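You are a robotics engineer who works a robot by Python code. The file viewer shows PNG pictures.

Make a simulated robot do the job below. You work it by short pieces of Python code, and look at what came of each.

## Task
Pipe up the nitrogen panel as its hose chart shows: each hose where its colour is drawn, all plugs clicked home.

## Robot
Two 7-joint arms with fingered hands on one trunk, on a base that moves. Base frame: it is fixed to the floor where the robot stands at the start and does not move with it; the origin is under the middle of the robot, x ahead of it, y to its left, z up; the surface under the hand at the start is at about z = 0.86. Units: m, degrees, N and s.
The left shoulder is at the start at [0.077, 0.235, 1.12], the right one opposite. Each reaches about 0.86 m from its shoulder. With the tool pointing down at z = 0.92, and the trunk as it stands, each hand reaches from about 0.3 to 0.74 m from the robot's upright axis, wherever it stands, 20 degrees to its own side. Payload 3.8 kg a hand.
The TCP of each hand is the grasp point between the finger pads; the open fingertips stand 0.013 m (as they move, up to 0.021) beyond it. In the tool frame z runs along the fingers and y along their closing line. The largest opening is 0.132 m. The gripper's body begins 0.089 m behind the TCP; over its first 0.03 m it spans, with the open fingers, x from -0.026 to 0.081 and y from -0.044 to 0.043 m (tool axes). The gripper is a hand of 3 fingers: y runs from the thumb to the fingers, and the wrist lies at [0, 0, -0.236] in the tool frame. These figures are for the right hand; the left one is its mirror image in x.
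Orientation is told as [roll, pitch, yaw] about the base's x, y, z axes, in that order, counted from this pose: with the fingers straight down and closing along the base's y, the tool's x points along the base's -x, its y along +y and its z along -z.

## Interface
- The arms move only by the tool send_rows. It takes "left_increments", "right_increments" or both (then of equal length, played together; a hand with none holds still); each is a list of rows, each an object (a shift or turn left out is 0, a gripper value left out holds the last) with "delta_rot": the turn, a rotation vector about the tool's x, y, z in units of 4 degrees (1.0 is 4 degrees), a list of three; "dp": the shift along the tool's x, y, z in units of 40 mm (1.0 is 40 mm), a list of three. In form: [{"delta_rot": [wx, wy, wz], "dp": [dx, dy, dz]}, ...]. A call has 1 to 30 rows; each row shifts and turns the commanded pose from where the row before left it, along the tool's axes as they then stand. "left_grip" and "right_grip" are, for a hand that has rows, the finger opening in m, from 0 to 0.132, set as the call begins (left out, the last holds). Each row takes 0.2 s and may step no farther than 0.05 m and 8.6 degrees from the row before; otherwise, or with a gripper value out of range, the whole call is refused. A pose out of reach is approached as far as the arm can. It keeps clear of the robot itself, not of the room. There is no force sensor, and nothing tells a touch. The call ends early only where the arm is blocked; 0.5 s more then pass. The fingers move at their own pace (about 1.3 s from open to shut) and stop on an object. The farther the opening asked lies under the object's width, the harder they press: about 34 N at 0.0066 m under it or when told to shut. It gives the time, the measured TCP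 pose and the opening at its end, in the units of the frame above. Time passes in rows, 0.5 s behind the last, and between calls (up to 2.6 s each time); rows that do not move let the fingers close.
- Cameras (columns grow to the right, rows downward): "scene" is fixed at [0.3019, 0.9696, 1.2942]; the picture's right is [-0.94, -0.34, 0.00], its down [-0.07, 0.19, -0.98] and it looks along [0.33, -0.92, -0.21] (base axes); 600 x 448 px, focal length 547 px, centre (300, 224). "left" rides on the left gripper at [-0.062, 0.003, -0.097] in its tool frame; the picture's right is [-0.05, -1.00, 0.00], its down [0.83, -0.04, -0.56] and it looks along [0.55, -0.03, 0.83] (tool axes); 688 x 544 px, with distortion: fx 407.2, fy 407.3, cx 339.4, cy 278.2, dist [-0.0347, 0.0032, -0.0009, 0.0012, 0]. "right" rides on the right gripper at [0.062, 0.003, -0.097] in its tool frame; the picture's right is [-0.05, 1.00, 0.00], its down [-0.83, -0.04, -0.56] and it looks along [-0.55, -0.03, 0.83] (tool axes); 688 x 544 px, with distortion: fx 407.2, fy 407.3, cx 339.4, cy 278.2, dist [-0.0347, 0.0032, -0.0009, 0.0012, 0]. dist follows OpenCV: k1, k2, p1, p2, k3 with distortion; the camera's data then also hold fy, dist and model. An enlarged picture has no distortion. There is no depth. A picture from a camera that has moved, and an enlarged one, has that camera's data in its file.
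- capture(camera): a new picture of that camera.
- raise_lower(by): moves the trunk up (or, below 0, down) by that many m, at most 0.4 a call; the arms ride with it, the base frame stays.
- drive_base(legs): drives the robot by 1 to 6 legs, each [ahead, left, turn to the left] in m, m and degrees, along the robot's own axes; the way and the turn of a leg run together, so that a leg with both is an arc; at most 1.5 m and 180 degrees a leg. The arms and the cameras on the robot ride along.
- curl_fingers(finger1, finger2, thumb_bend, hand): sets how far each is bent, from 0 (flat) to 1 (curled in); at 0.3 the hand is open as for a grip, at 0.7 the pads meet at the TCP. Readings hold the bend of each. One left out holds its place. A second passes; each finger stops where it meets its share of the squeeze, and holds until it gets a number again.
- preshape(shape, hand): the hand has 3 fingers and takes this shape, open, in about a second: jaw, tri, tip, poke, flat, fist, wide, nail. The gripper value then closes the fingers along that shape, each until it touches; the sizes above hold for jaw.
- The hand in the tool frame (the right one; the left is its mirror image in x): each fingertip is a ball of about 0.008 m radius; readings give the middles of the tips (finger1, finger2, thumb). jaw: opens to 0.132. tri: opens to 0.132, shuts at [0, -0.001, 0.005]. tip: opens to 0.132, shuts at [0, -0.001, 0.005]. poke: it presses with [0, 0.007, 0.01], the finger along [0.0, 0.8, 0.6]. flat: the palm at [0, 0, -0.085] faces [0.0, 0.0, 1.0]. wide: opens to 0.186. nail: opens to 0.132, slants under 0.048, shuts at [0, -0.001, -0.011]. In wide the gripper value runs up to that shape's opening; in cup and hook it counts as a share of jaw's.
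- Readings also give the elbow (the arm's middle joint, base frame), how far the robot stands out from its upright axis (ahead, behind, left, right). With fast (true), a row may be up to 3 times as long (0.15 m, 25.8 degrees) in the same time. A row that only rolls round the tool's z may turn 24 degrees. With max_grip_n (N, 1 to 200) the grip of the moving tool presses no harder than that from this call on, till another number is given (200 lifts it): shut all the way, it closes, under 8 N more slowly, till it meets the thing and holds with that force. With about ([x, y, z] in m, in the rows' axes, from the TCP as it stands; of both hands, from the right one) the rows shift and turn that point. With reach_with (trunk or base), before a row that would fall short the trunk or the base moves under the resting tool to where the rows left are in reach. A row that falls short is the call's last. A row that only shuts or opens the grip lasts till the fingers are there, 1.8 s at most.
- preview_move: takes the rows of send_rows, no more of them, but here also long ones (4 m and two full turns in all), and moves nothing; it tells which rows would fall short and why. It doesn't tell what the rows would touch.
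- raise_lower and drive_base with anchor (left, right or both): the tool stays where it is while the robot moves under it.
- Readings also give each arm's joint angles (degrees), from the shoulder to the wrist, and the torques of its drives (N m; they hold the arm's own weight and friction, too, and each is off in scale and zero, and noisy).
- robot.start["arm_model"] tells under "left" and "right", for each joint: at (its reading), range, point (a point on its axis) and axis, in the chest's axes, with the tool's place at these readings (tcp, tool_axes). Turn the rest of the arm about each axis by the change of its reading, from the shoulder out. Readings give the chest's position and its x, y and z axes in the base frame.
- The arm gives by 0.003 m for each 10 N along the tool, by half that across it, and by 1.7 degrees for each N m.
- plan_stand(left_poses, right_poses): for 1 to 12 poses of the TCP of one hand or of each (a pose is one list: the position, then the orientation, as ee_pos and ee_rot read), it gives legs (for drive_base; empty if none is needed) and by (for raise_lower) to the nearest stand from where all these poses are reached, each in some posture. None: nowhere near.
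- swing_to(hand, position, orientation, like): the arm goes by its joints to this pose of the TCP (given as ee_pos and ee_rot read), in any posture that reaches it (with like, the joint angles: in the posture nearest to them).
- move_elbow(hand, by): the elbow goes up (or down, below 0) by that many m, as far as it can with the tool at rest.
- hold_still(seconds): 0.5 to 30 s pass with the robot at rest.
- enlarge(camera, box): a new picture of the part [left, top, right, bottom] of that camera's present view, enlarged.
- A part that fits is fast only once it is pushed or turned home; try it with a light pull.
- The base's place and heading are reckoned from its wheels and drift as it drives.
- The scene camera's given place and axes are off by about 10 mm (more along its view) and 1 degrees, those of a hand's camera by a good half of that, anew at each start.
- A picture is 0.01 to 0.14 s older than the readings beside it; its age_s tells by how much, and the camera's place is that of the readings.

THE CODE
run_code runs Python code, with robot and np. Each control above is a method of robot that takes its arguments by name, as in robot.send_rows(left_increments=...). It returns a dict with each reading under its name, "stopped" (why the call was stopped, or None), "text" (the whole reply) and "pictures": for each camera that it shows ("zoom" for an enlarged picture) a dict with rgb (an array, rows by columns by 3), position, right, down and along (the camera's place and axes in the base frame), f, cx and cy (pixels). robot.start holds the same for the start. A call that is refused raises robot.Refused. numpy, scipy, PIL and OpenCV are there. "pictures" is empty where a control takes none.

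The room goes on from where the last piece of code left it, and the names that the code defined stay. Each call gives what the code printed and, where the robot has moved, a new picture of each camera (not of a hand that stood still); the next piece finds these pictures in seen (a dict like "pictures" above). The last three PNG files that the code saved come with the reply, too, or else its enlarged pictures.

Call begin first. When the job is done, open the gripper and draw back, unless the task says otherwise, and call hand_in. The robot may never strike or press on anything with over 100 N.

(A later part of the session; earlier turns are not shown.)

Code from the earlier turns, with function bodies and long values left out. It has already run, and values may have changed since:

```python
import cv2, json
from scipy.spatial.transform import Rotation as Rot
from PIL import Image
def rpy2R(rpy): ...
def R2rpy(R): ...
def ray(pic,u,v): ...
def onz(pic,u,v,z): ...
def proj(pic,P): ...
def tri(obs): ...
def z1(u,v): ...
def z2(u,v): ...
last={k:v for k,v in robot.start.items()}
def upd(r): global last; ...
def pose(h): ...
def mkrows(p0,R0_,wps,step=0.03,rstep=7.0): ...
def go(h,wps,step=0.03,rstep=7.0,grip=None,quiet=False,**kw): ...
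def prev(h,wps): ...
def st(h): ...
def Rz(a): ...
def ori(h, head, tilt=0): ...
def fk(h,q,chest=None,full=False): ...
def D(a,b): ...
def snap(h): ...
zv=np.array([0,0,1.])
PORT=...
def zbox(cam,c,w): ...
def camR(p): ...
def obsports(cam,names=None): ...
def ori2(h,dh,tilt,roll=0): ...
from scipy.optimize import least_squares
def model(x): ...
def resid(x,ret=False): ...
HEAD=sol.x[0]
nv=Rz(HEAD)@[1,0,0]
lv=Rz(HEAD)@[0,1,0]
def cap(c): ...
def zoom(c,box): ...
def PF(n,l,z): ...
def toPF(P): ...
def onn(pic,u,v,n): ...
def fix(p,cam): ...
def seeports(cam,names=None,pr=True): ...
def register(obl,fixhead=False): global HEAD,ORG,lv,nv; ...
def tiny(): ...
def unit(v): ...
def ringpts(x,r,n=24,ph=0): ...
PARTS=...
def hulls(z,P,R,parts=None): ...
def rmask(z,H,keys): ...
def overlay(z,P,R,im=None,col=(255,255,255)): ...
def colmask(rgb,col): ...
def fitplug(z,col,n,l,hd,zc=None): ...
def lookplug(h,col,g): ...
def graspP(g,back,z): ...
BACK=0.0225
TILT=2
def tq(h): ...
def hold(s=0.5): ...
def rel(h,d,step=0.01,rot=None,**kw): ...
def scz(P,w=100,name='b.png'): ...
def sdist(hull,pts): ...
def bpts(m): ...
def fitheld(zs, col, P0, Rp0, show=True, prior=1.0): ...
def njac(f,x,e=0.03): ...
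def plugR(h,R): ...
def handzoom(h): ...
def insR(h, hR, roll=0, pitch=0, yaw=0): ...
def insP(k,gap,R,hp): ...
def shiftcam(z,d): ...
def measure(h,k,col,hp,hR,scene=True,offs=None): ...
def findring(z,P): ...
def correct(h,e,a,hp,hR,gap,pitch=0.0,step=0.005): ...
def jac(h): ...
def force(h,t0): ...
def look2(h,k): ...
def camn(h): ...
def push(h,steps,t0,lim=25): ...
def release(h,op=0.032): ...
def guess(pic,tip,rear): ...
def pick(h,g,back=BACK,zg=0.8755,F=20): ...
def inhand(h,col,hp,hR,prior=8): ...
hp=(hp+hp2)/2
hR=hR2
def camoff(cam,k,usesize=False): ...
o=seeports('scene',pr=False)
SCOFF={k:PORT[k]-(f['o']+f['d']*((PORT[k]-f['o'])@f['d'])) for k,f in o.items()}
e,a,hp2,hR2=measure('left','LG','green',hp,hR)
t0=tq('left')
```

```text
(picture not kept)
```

```python
def pulltest(h,t0):
    n0=toPF(pose(h)[0])[0]
    for i in range(14):
        F=force(h,t0);rel(h,[-0.003 if F[0]>8 else -0.0015,0,0],step=0.002,quiet=True);F=force(h,t0)
        if F[0]<-3.5: break
    print('pull',F,'moved mm',round((toPF(pose(h)[0])[0]-n0)*1000,1))
    rel(h,[-F[0]*0.0005,0,0],step=0.002,quiet=True);print('neutral',force(h,t0))
def seated(h,k,col):
    dh=camoff(h,k,True);p=cap(h);c=proj(p,PORT[k]-0.015*nv)
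    zs=[shiftcam(zoom(h,zbox(h,c,240)),dh if dh is not None else 0),shiftcam(scz(PORT[k]-0.02*nv,name=None),camoff('scene',k))]
    Pq,Rq=fitheld(zs,col,PORT[k],Rz(HEAD));print('seat offset mm',((toPF(Pq)-toPF(PORT[k]))*1000).round(1))
pulltest('left',t0)
release('left',0.03)
r=go('left',[(PF(0.53,-0.02,1.0),pose('left')[1])],step=0.015);hold()
seated('left','LG','green')
```

```text
pull [-4.6  0.3  0.9] moved mm -1.2
neutral [-2.6 -1.2 -0.2]
left t 155.5 pos [0.514, -0.2632, 0.9474] rot [24.0, 3.2, 159.3] gap 0.03 q [120.4, 38.5, -87.2, 74.6, -65.4, 62.0, 146.5] elb [0.465, 0.1205, 1.1859]
left t 157.6 pos [0.4904, -0.2033, 1.0023] rot [24.1, 3.2, 159.4] gap 0.03 q [124.5, 51.3, -85.5, 90.4, -64.0, 64.1, 151.8] elb [0.4615, 0.1858, 1.2217]
left LG size-based err mm [0.5 0.7 0.3] on face [0.  1.  0.8]
held fit [ 0.21  0.12  0.55 22.92 -1.49  0.84] inliers 249 / 1269
seat offset mm [0.2 0.1 0.6]
at 158 s; pictures: scene, left, a.png
```

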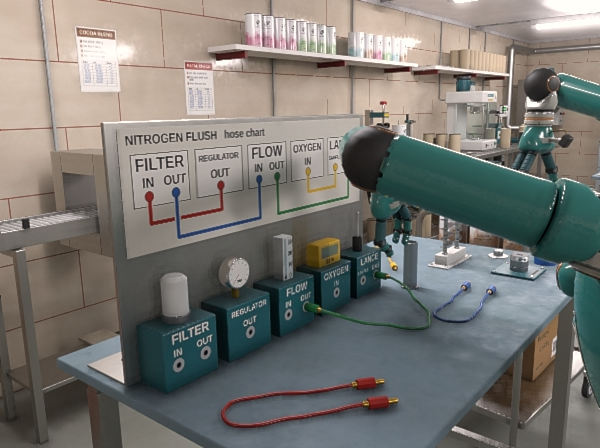

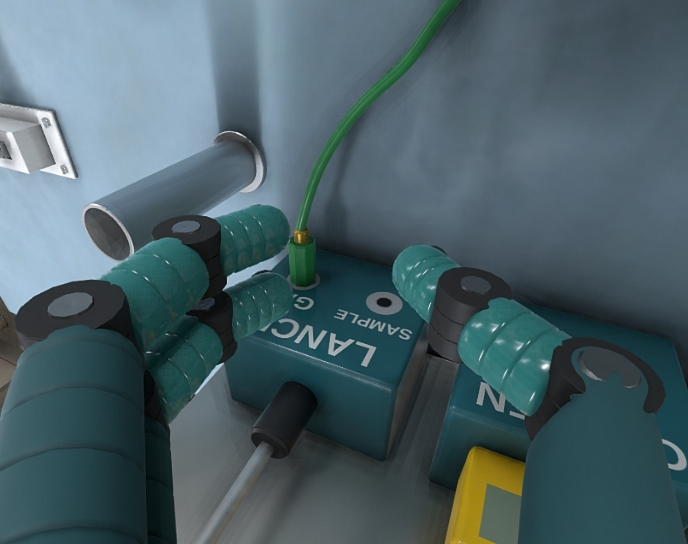

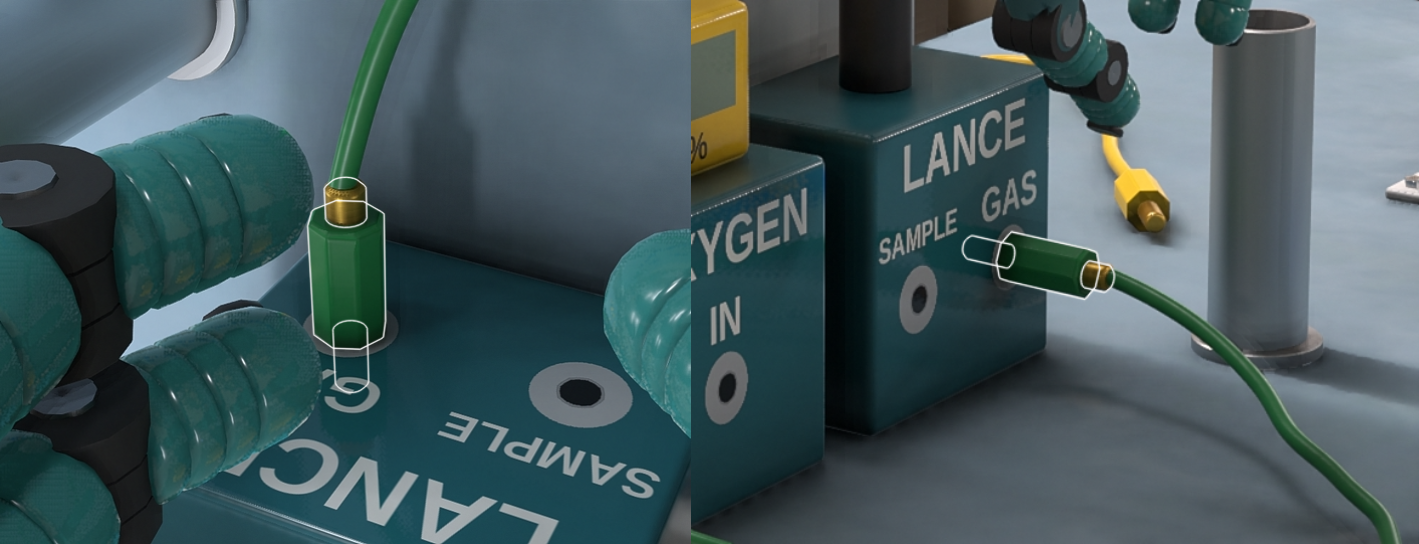

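```python
r=go('left',[(PF(0.47,0.12,1.02),ori2('left',-20,0)),(PF(0.46,0.33,1.0),ori2('left',-20,10))],grip=0.13);hold()
pG=cap('left');Image.fromarray(pG['rgb']).save('b.png');sG=cap('scene')
g=np.array([0.373,0.315,229.])
r=go('left',[(PF(0.42,0.33,0.97),ori2('left',-80,0)),(graspP(g,BACK,0.925),ori2('left',g[2],TILT))],grip=0.04);hold()
g=lookplug('left','red',g)
```

```text
left t 161.4 pos [0.5463, 0.1515, 0.998] rot [0.3, 9.6, 139.6] gap 0.1291 q [121.0, 99.1, -88.7, 115.7, -74.9, 79.9, 111.8] elb [0.3514, 0.4284, 1.2268]
left t 165.7 pos [0.4804, 0.1741, 0.9259] rot [0.1, 1.9, 28.9] gap 0.039 q [113.4, 101.3, -90.4, 125.4, -76.1, 79.3, 5.9] elb [0.3465, 0.4374, 1.2075]
plug red [373.89 318.95 230.81] fill 0.984
at 166 s; pictures: scene, left, b.png, a.png
```

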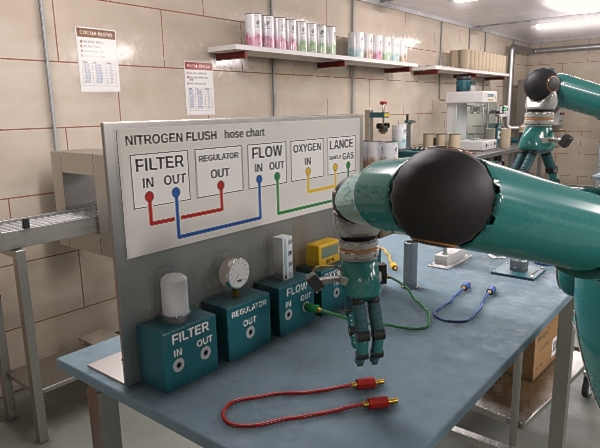

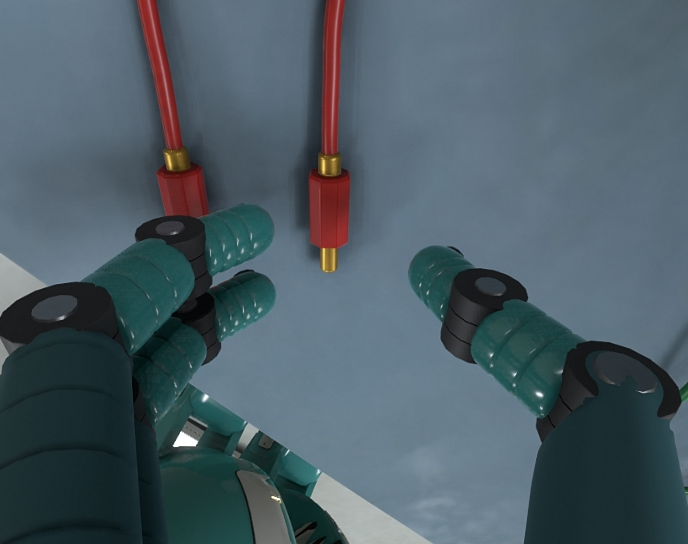

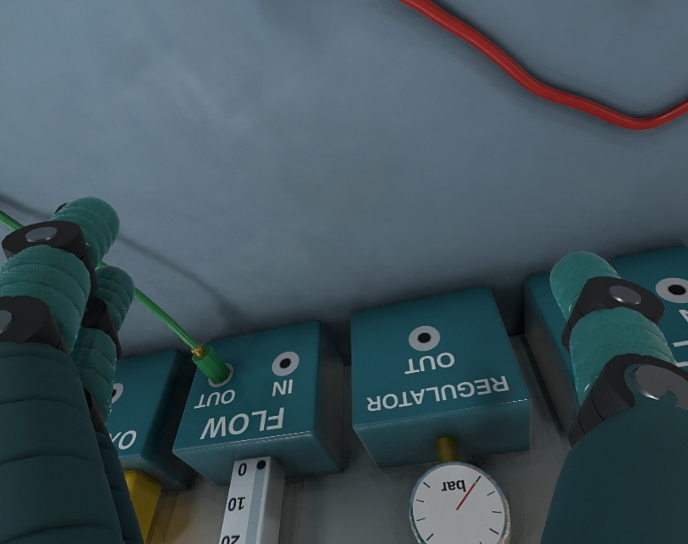

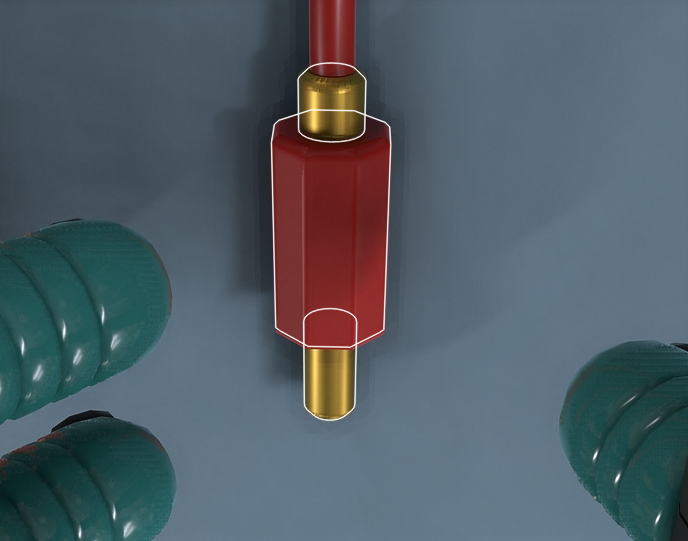

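```python
print('gauge',toPF(tri([(pG,457,510),(sG,238.5,272)])[0]),'flowmeter',toPF(onz(pG,253,458,0.9595)))
def approach(h,col,g):
    go(h,[(graspP(g,BACK,0.895),ori2(h,g[2],TILT))],grip=0.034,step=0.015,quiet=True);hold()
    return lookplug(h,col,g)
g=approach('left','red',g)
hp,hR=pick('left',g)
rel('left',[0,0,0.03],step=0.008);hold()
hp2,hR2=inhand('left','red',hp,hR)
r=go('left',[(PF(0.45,0.33,0.94),ori2('left',260,0)),(PF(0.52,0.36,0.95),ori2('left',310,0))],step=0.012,rstep=4)
```

```text
gauge [0.644  0.3447 1.007 ] flowmeter [0.6427 0.2083 0.9595]
plug red [372.68 317.87 230.78] fill 0.987
at [0.388  0.3361 0.8739] want [0.3869 0.3353 0.8755]
gap 0.0126 [[-0.012, 0.0106, 0.0053], [0.0121, 0.0114, 0.0037], [0.0005, -0.0148, 0.0024]]
left t 173.2 pos [0.4803, 0.1791, 0.9062] rot [0.0, 2.0, 30.5] gap 0.011 q [109.3, 101.7, -90.0, 126.0, -78.4, 76.4, 6.8] elb [0.3471, 0.4416, 1.208]
held fit [-1.71  0.98 -1.67  3.99 -2.25  2.89] inliers 315 / 630
in tool [ 0.022  -0.0006  0.0087] [ 0.9988 -0.0478 -0.0061]
left t 178.3 pos [0.6127, 0.1565, 0.9497] rot [0.3, 0.1, 109.3] gap 0.011 q [119.4, 85.6, -95.8, 93.9, -73.3, 82.8, 70.8] elb [0.4061, 0.3709, 1.2139]
at 178 s; pictures: scene, left, a.png
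```

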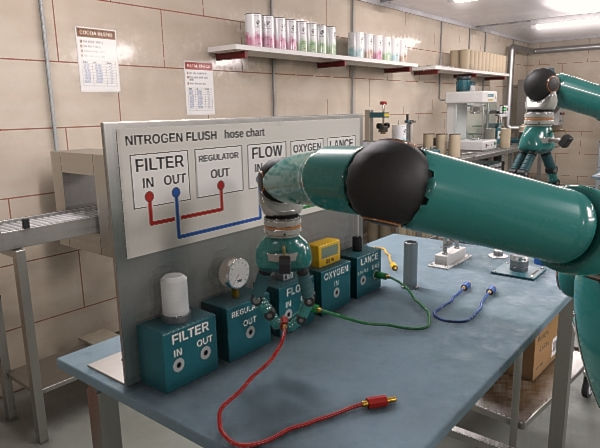

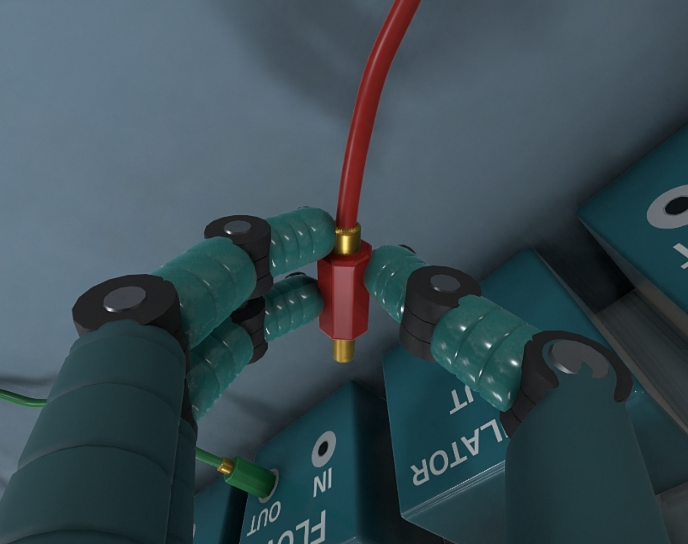

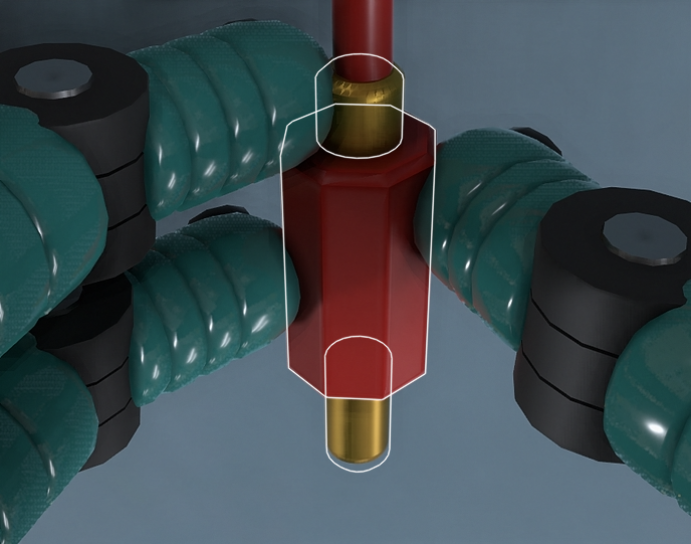

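```python
def fitheld(zs,col,P0,Rp0,show=True,prior=1.0):
    data=[]
    for z in zs:
        c,br=colmask(z['rgb'],col);fg=c|br;sc_=z['f']/((P0-z['position'])@z['along'])/1000
        pts=bpts(fg)[::2];pb=np.zeros((0,2))
        if col!='yellow':
            pb=bpts(c);nb=cv2.dilate(br.astype(np.uint8),np.ones((7,7),np.uint8))
            pb=pb[nb[pb[:,1].astype(int),pb[:,0].astype(int)]>0][::2]
        a,b=proj(z,P0+0.016*Rp0[:,0]),proj(z,P0-0.038*Rp0[:,0]);u=(b-a)/((b-a)@(b-a))
        t=(pts-a)@u;pts=pts[t<0.97];t=t[t<0.97]
        w=np.where(t<0.2,2.0,1.0)
        data.append((z,pts,pb,sc_,np.r_[w,np.ones(len(pb))]))
    W=np.concatenate([d[4] for d in data])
    def PR(x): return P0+Rp0@x[:3]/1000,Rp0@Rot.from_rotvec(np.radians(x[3:6])).as_matrix()
    def rs(x):
        out=[]
        for (z,pts,pb,sc_,w) in data:
            H=hulls(z,*PR(x))
            d=np.min([sdist(H[k],pts) for k in H],0)+0.5 if len(pts) else np.zeros(0)
            db=np.min([np.abs(sdist(H[k],pb)+0.5) for k in H],0) if len(pb) else np.zeros(0)
            out.append(np.r_[d,db]/sc_)
        return np.concatenate(out)
    x=np.zeros(6)
    for fs in (1.5,0.7,0.3,0.2):
        r0=rs(x);sel=np.abs(r0)<max(fs*4,1.5)
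        def F(x):
            r=rs(x)[sel];return np.r_[W[sel]*fs*np.sign(r)*np.sqrt(np.log1p((r/fs)**2)),x[:3]*0.1*prior,x[3]*0.02,x[4:]*0.08*prior]
        x=least_squares(F,x,jac=lambda x:njac(F,x),max_nfev=25).x
    r0=rs(x);print('held fit',x.round(2),'inliers',int((np.abs(r0)<0.25).sum()),'/',len(r0))
    P,R=PR(x)
    if show:
        ims=[overlay(z,P,R) for z in zs]
        Image.fromarray(np.hstack([cv2.resize(i,(int(i.shape[1]*544/i.shape[0]),544)) for i in ims])).save('a.png')
    return P,R
hp=np.array([0.0228,-0.0006,0.0085]);hR=hR2@Rot.from_euler('y',2,degrees=True).as_matrix();print(hR[:,0])
Ri=insR('left',hR,pitch=0.5)
prev('left',[(insP('FI',0.04,Ri,hp),Ri),(insP('FI',-0.024,Ri,hp),Ri)])
r=go('left',[(PF(0.54,0.45,0.94),Ri),(insP('FI',0.03,Ri,hp)+0.01*zv,Ri),(insP('FI',0.02,Ri,hp),Ri)],step=0.012,rstep=4);hold()
e,a,hp2,hR2=measure('left','FI','red',hp,hR)
```

```text
[ 0.9983 -0.0503  0.0287]
every row is in reach
left fingertips at the last pose, as now bent (base frame): [[0.73, 0.264, 0.902], [0.751, 0.253, 0.903], [0.751, 0.282, 0.904]]
left t 182.7 pos [0.7042, 0.2828, 0.9058] rot [-0.3, 2.4, 157.1] gap 0.011 q [109.7, 84.8, -98.3, 66.7, -70.9, 77.2, 90.0] elb [0.4135, 0.3717, 1.1873]
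left FI size-based err mm [-2.9 -1.8  0.9] on face [ 0.  -1.8 -1.5]
held fit [ 0.53  2.52  0.72 -0.01  1.89 -0.61] inliers 352 / 778
tip-port mm (n,l,z) [-15.88   5.    -1.03] yaw -0.1 pitch -1.2 dh [ 3.3  0.7 -0.9]
in tool [ 0.0232 -0.0031  0.0076] [ 0.9972 -0.042   0.0624]
at 183 s; pictures: scene, left, a.png
```

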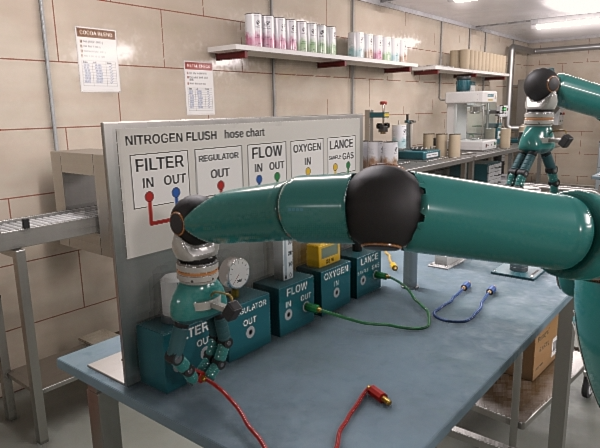

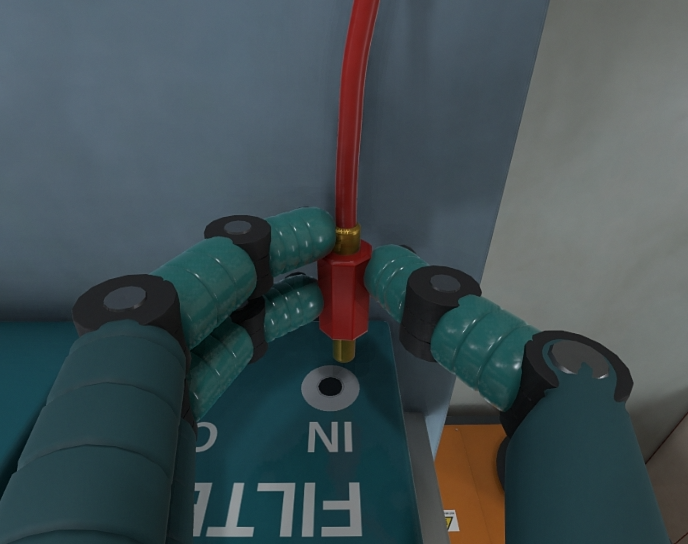

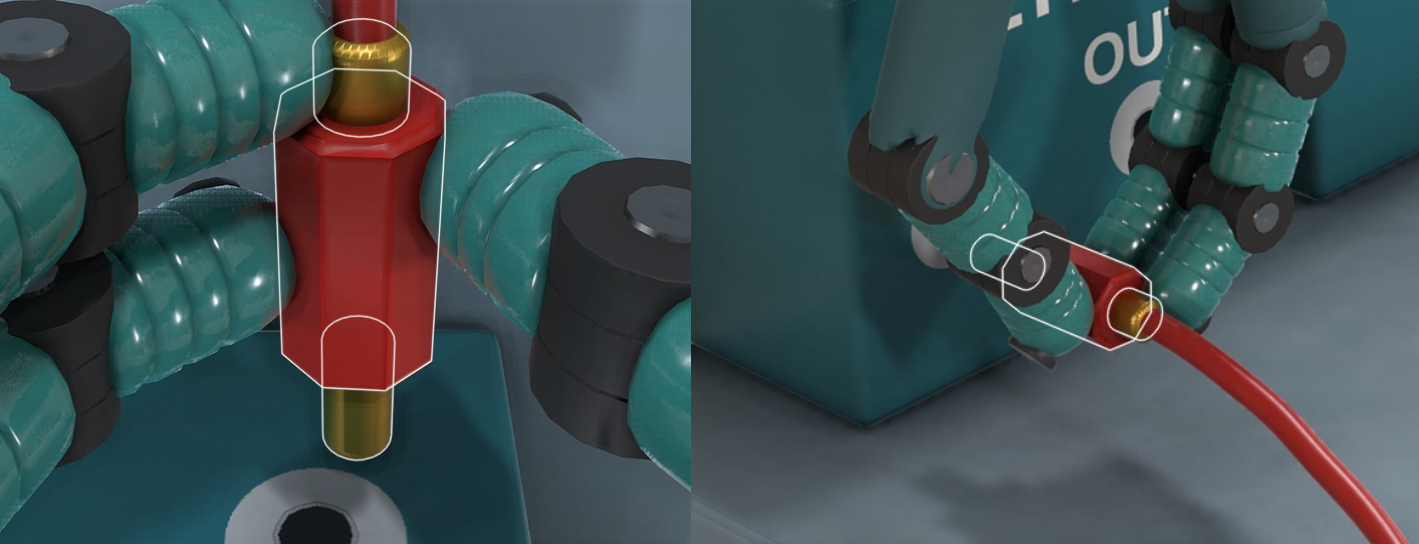

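```python
hp=hp2;a_=unit(a+0.02*zv)
correct('left',e,a_,hp2,hR2,0.007);hold()
e,a,hp2,hR2=measure('left','FI','red',hp,hR)
```

```text
left t 184.1 pos [0.7092, 0.2756, 0.9077] rot [-0.3, 2.4, 157.2] gap 0.011 q [109.9, 83.2, -98.1, 65.1, -70.8, 77.6, 90.2] elb [0.4208, 0.3673, 1.1894]
left FI size-based err mm [-2.  -1.4  0.6] on face [ 0.  -1.4 -1.1]
held fit [ 1.59 -0.65 -0.45 -0.38  1.23 -0.64] inliers 349 / 767
tip-port mm (n,l,z) [-7.9  -1.08  0.51] yaw -0.2 pitch -0.5 dh [ 2.4  0.6 -0.6]
in tool [ 0.0248 -0.0026  0.0082] [ 0.9979 -0.0405  0.0508]
at 185 s; pictures: scene, left, a.png
```

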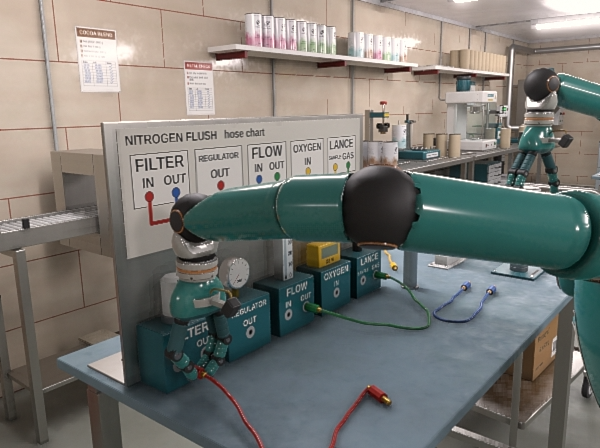

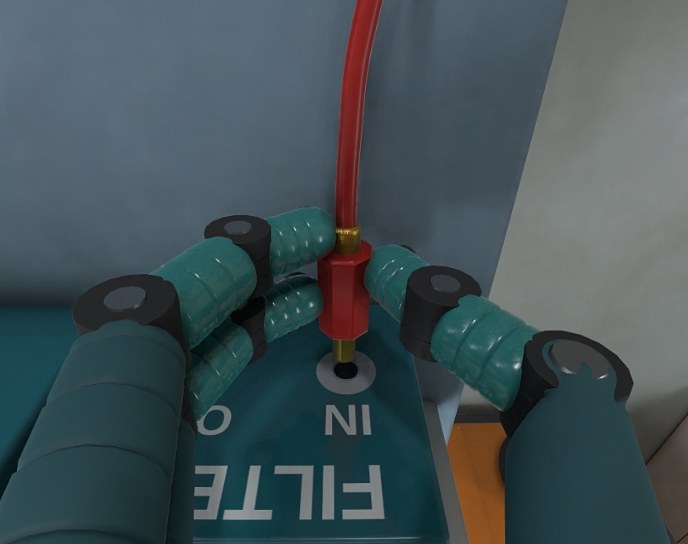

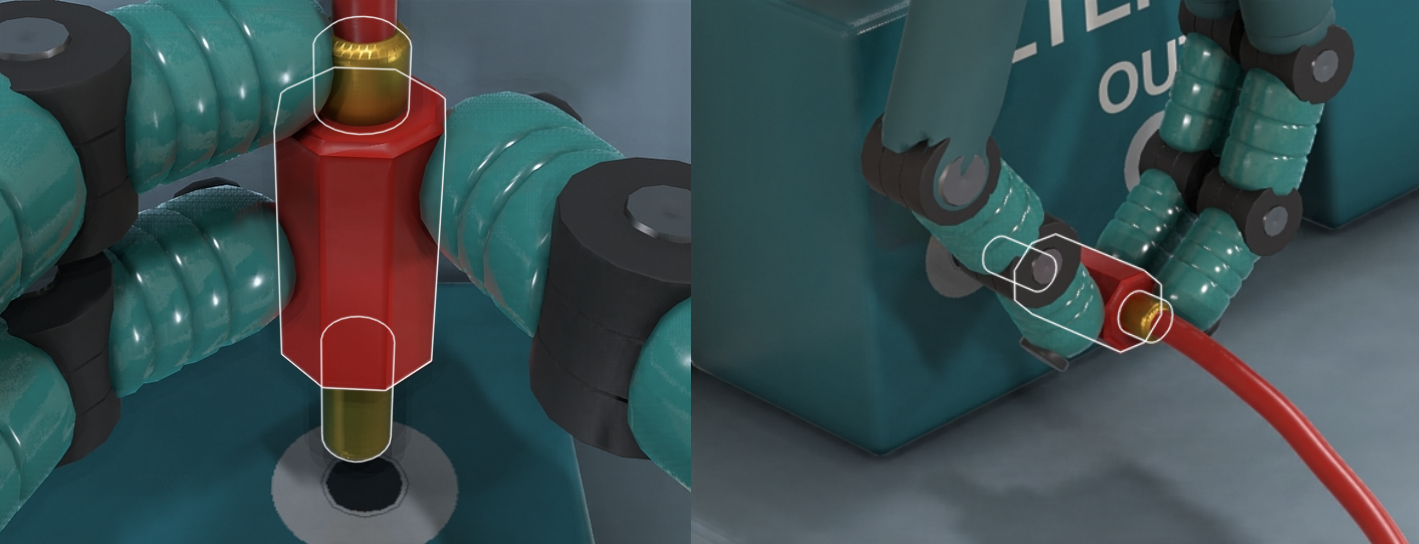

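```python
correct('left',e,a,hp2,hR2,0.003);hold();t0=tq('left')
push('left',[0.002]*4,t0,6)
look2('left','FI');tiny()
```

```text
left t 185.3 pos [0.7164, 0.275, 0.9075] rot [-0.4, 3.2, 157.6] gap 0.011 q [109.6, 82.7, -97.8, 64.0, -70.7, 77.1, 90.1] elb [0.4231, 0.3651, 1.1834]
0.002 [0.5759 0.5048 0.9073] [0.505  0.5051 1.0031] [ 0.2 -0.2 -1.1] 0.011
0.002 [0.5782 0.5071 0.9067] [0.5068 0.5051 1.0026] [ 0.3 -0.2 -1. ] 0.011
0.002 [0.5792 0.5064 0.9067] [0.5079 0.5042 1.0019] [1.3 0.7 0.1] 0.011
0.002 [0.5813 0.5069 0.9079] [0.5106 0.5052 1.0022] [ 2.3  0.4 -0.3] 0.0109
at 188 s; pictures: scene, left, b.png, a.png
```

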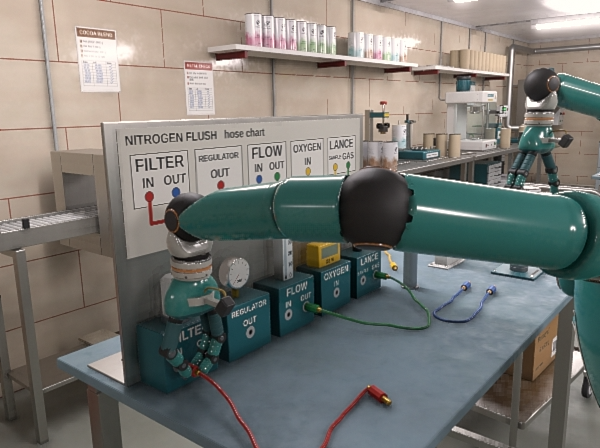

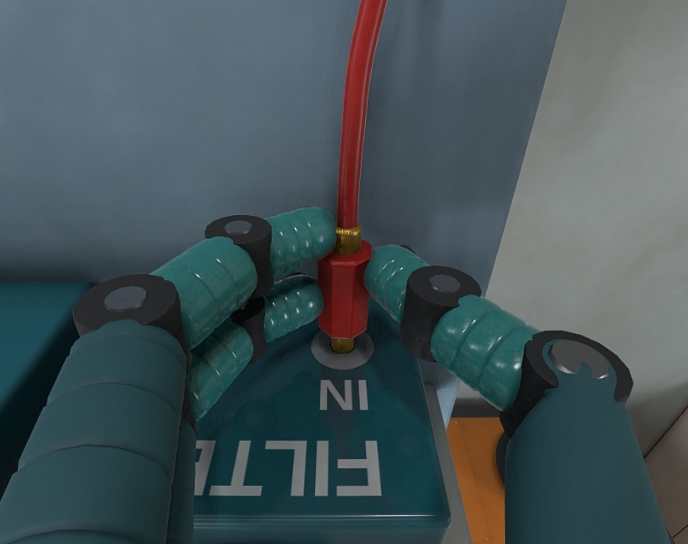

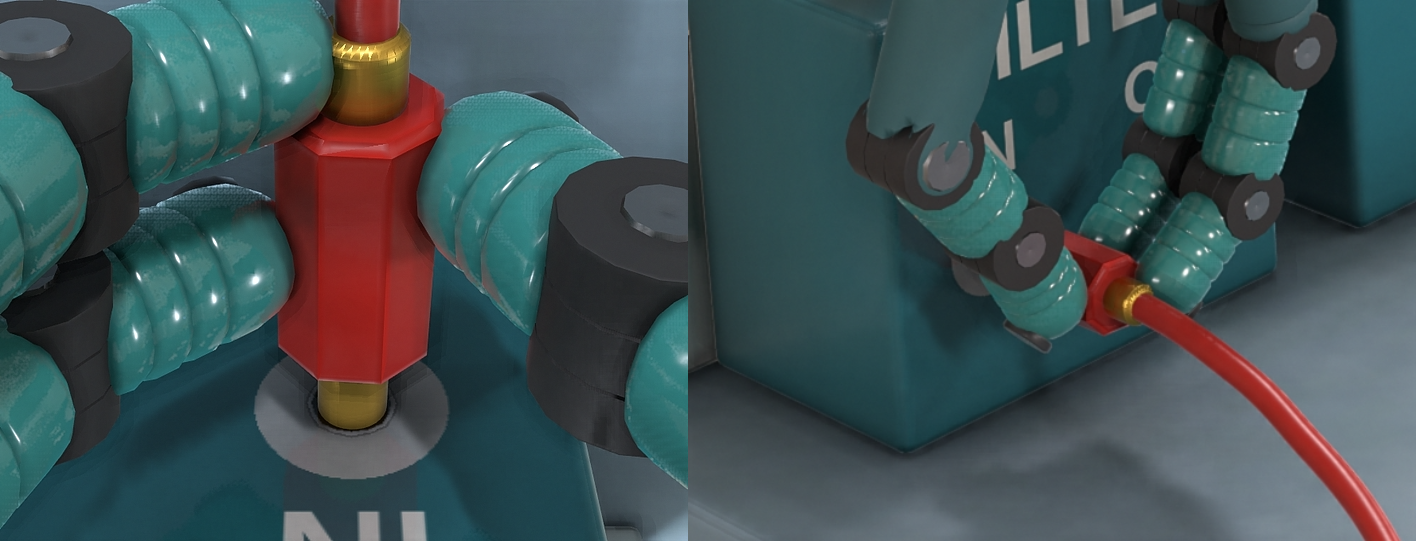

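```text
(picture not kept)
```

```python
push('left',[0.002]*5+[0.0015]*10,t0,16.5)
look2('left','FI');tiny()
```

```text
0.002 [0.5831 0.5069 0.9078] [0.5106 0.5027 1.0038] [ 3.8  0.1 -0.1] 0.0104
0.002 [0.5848 0.5055 0.9077] [0.5138 0.5036 1.0025] [3.8 0.2 0.1] 0.0104
0.002 [0.5865 0.506  0.9073] [0.5153 0.5052 1.0028] [3.4 0.2 0.2] 0.0104
0.002 [0.5876 0.5067 0.9077] [0.5182 0.5041 1.0031] [5.8 0.9 0.1] 0.0104
0.002 [0.5893 0.5063 0.9064] [0.5185 0.505  1.0026] [8.4 0.8 0.2] 0.0103
0.0015 [0.5891 0.5066 0.9084] [0.519  0.5046 1.003 ] [9.9 1.2 1.2] 0.0103
0.0015 [0.5895 0.5066 0.9077] [0.5198 0.5047 1.0031] [12.   1.7  0.3] 0.0103
0.0015 [0.5899 0.5066 0.9076] [0.5202 0.5048 1.003 ] [13.1  1.9  0.2] 0.0103
0.0015 [0.5939 0.5049 0.9067] [0.5243 0.5028 1.0026] [10.2  1.3  0.5] 0.0103
0.0015 [0.5942 0.5049 0.9067] [0.5249 0.5027 1.0027] [12.7  2.1  0.5] 0.0102
0.0015 [0.5944 0.505  0.9067] [0.5244 0.5047 1.0033] [15.3  2.7  0.4] 0.0105
0.0015 [0.594  0.5063 0.9079] [0.5247 0.5054 1.0044] [18.4  3.4  0.2] 0.0105
at 194 s; pictures: scene, left, b.png, a.png
```

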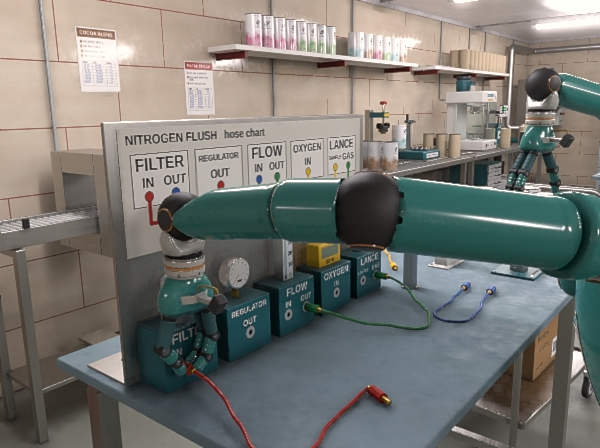

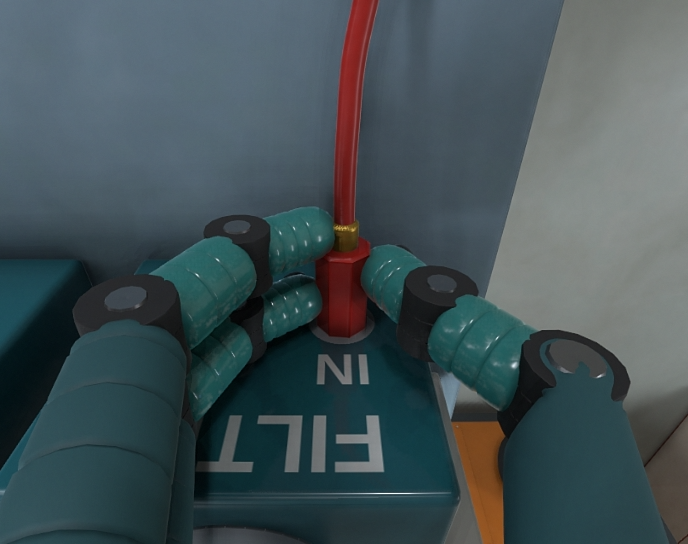

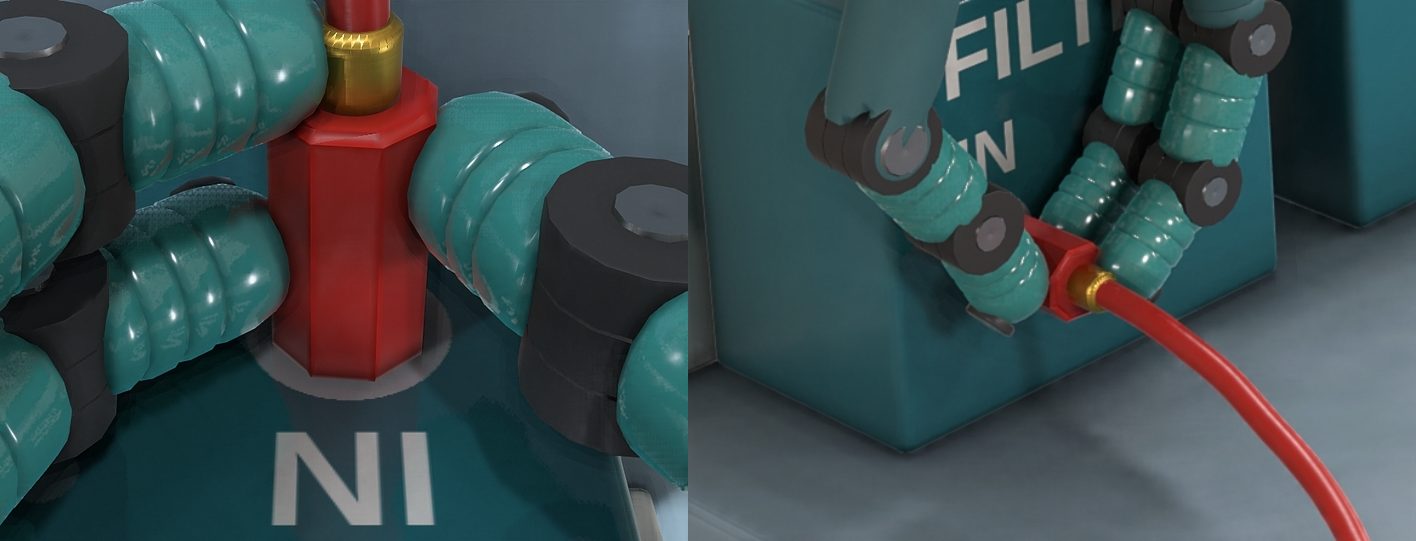

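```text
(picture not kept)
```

```python
pulltest('left',t0)
release('left',0.032)
rel('left',[-0.02,0,0.02],step=0.015);hold()
seated('left','FI','red')
r=go('left',[(PF(0.46,0.44,0.99),ori2('left',-70,0)),(PF(0.39,0.40,0.98),ori2('left',-150,0))],grip=0.06);hold()
```

```text
pull [-5.7 -1.4  1.3] moved mm -0.2
neutral [-1.3 -0.3  0.5]
left t 201.0 pos [0.7128, 0.2755, 0.9526] rot [-0.4, 3.0, 157.6] gap 0.0327 q [117.1, 83.8, -101.3, 63.7, -69.7, 81.8, 89.7] elb [0.4125, 0.3638, 1.2038]
left t 202.3 pos [0.6931, 0.2828, 0.9725] rot [-0.5, 2.9, 157.6] gap 0.0327 q [119.8, 88.3, -100.7, 69.6, -71.1, 84.1, 91.9] elb [0.398, 0.3831, 1.2151]
left FI size-based err mm [-3.4 -1.4  1.7] on face [-0.  -1.4 -2.4]
held fit [ 0.27  0.03  0.4   5.72 -0.58  0.67] inliers 384 / 491
seat offset mm [0.3 0.  0.4]
left t 207.6 pos [0.5054, 0.2401, 0.9808] rot [0.1, 0.2, 9.1] gap 0.0596 q [115.6, 109.7, -85.4, 118.2, -72.4, 89.3, -27.3] elb [0.3075, 0.4589, 1.2117]
at 208 s; pictures: scene, left, a.png
```

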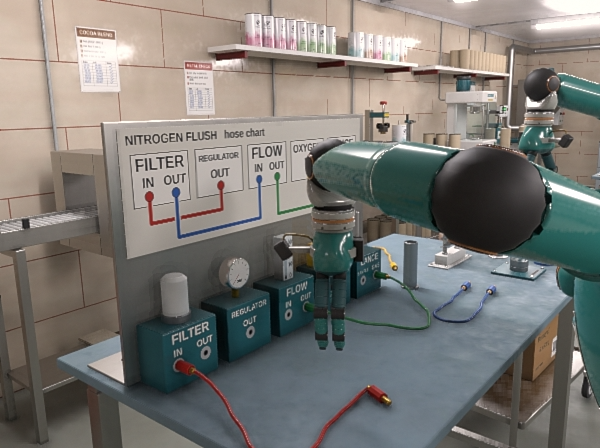

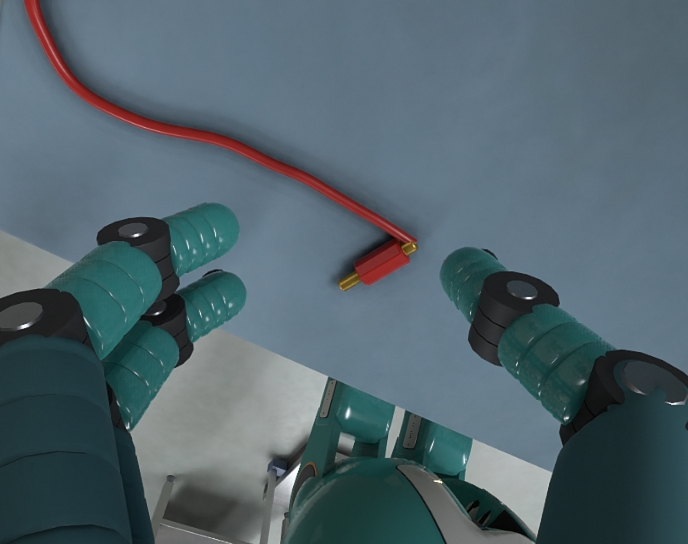

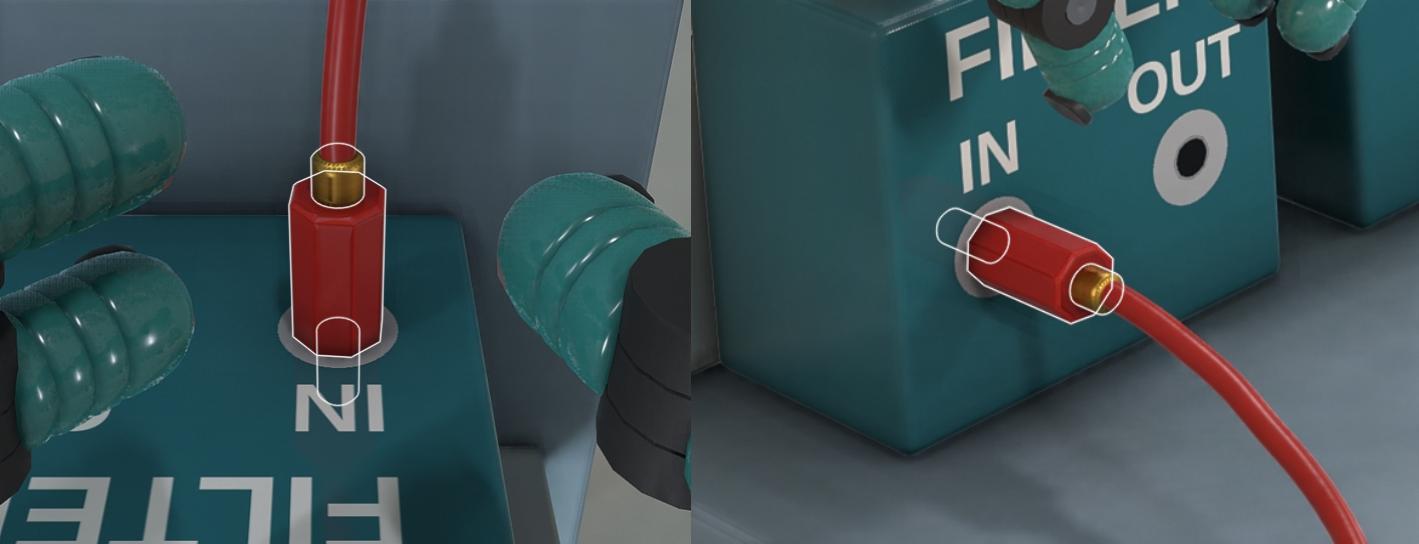

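```python
g=guess(cap('left'),(340,288),(416,245));print(g)
r=go('left',[(graspP(g,0.012,0.915),ori2('left',g[2],0))],grip=0.03);hold()
g=lookplug('left','red',g)
```

```text
[  0.3367   0.3535 156.9047]
left t 210.1 pos [0.447, 0.2069, 0.9148] rot [-0.2, -0.1, -43.5] gap 0.0298 q [107.3, 110.1, -86.2, 134.1, -79.0, 77.6, -66.7] elb [0.3069, 0.4623, 1.2087]
plug red [337.76 350.62 158.58] fill 0.984
at 211 s; pictures: scene, left, a.png
```

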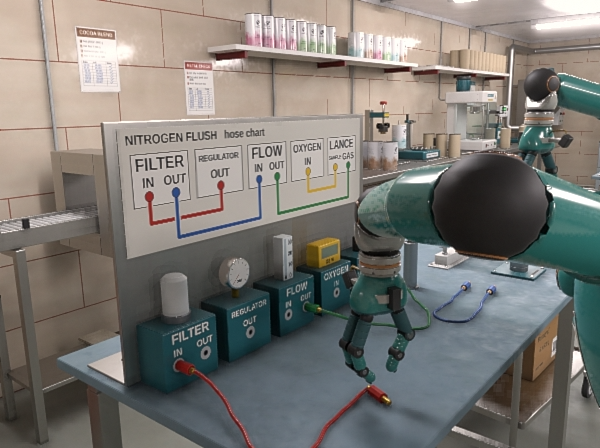

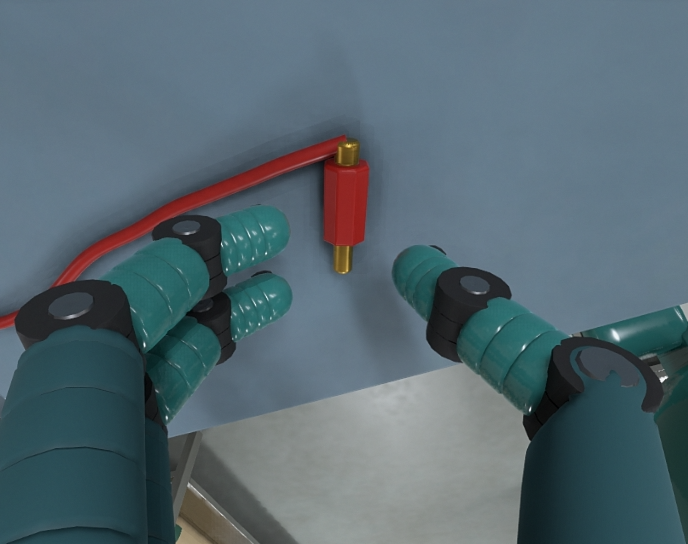

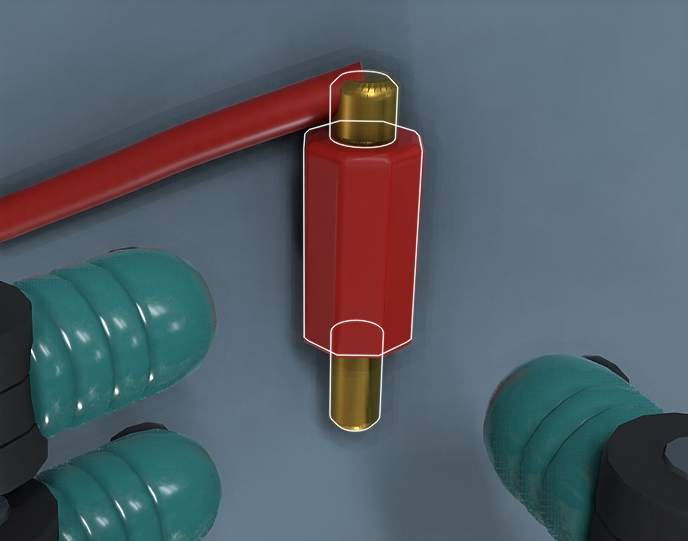

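```python
go('left',[(graspP(g,0.0065,0.884),ori2('left',g[2],0))],grip=0.026,step=0.01);hold()
go('left',[(graspP(g,0.0065,0.876),ori2('left',g[2],0))],step=0.004);hold()
Image.fromarray(zoom('left',[200,140,480,361])['rgb']).save('a.png')
upd(robot.send_rows(left_increments=[{}],left_grip=0.0,max_grip_n=10));st('left');print(last['left_fingertips'])
Image.fromarray(zoom('left',[200,140,480,361])['rgb']).save('b.png')
```

```text
left t 211.8 pos [0.4455, 0.2049, 0.8846] rot [-0.3, -0.3, -41.9] gap 0.0254 q [103.3, 108.6, -88.2, 134.9, -83.7, 72.9, -63.5] elb [0.3139, 0.4611, 1.2029]
left t 213.1 pos [0.4452, 0.2079, 0.8747] rot [0.4, 0.1, -41.4] gap 0.0254 q [102.1, 108.2, -88.8, 135.3, -85.7, 72.1, -62.1] elb [0.3171, 0.4605, 1.2004]
left t 214.7 pos [0.4452, 0.2082, 0.8749] rot [0.4, 0.0, -41.4] gap 0.0094 q [102.1, 108.2, -88.8, 135.3, -85.7, 72.1, -62.1] elb [0.3171, 0.4605, 1.2004]
[[-0.0124, 0.014, 0.0057], [0.0127, 0.0131, 0.0052], [0.0003, -0.014, 0.0036]]
at 215 s; pictures: scene, left, a.png, b.png
```

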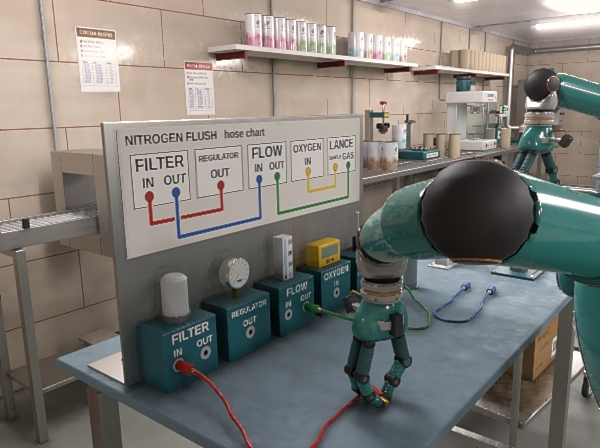

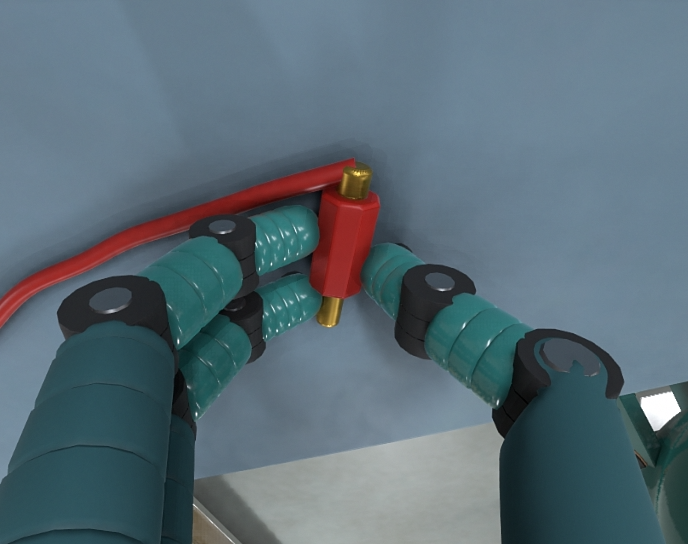

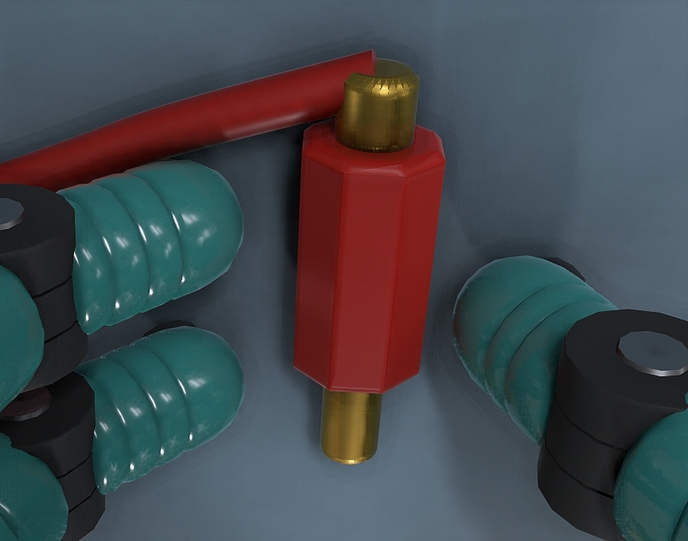

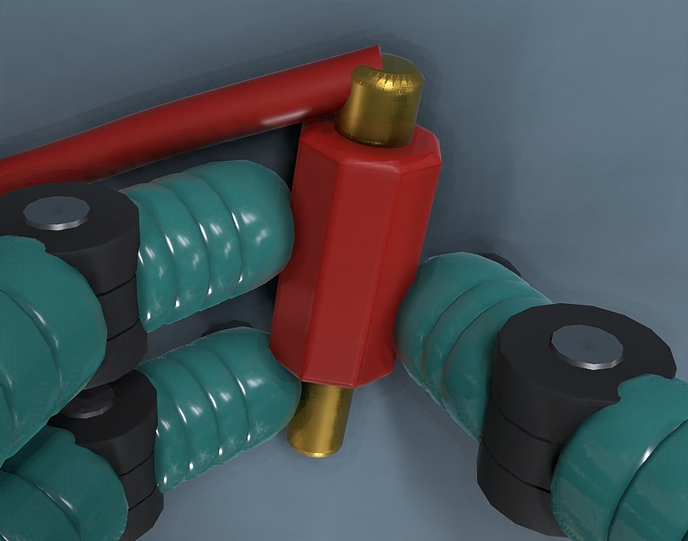

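```python
col_=PF(g[0],g[1],0.89)-0.038*(Rz(HEAD+g[2])@[1,0,0])
wps=[(graspP(g,0.0065,0.888),ori2('left',g[2],0))]
for f in np.linspace(0.2,1,5):
    hd=g[2]+f*(295-g[2]);c=col_+f*(0.035*nv-0.035*lv)
    wps.append((c+0.0315*(Rz(HEAD+hd)@[1,0,0]),ori2('left',hd,0)))
go('left',wps,step=0.01,rstep=5)
p_,R_=pose('left');q=toPF(p_)
go('left',[(PF(q[0],q[1],0.876),R_)],step=0.005);hold()
upd(robot.send_rows(left_increments=[{}],left_grip=0.034));hold()
rel('left',[0,0,0.025],step=0.008);hold()
g=np.array([q[0]+0.0065*np.cos(np.radians(295)),q[1]+0.0065*np.sin(np.radians(295)),287]);g=lookplug('left','red',g)
```

```text
left t 222.1 pos [0.4906, 0.1093, 0.8906] rot [0.3, -0.2, 94.6] gap 0.0097 q [110.5, 87.9, -89.6, 122.9, -82.0, 76.3, 82.6] elb [0.4036, 0.3852, 1.1935]
left t 223.1 pos [0.4888, 0.1098, 0.875] rot [0.3, -0.2, 94.6] gap 0.0097 q [110.3, 87.2, -92.3, 122.9, -83.7, 73.9, 82.9] elb [0.4032, 0.3837, 1.1944]
left t 226.4 pos [0.4907, 0.1092, 0.901] rot [0.2, -0.2, 94.6] gap 0.0334 q [112.4, 88.3, -90.3, 122.9, -80.8, 77.0, 82.2] elb [0.3989, 0.3841, 1.1992]
plug red [420.9  269.85 280.84] fill 0.982
at 227 s; pictures: scene, left, a.png
```

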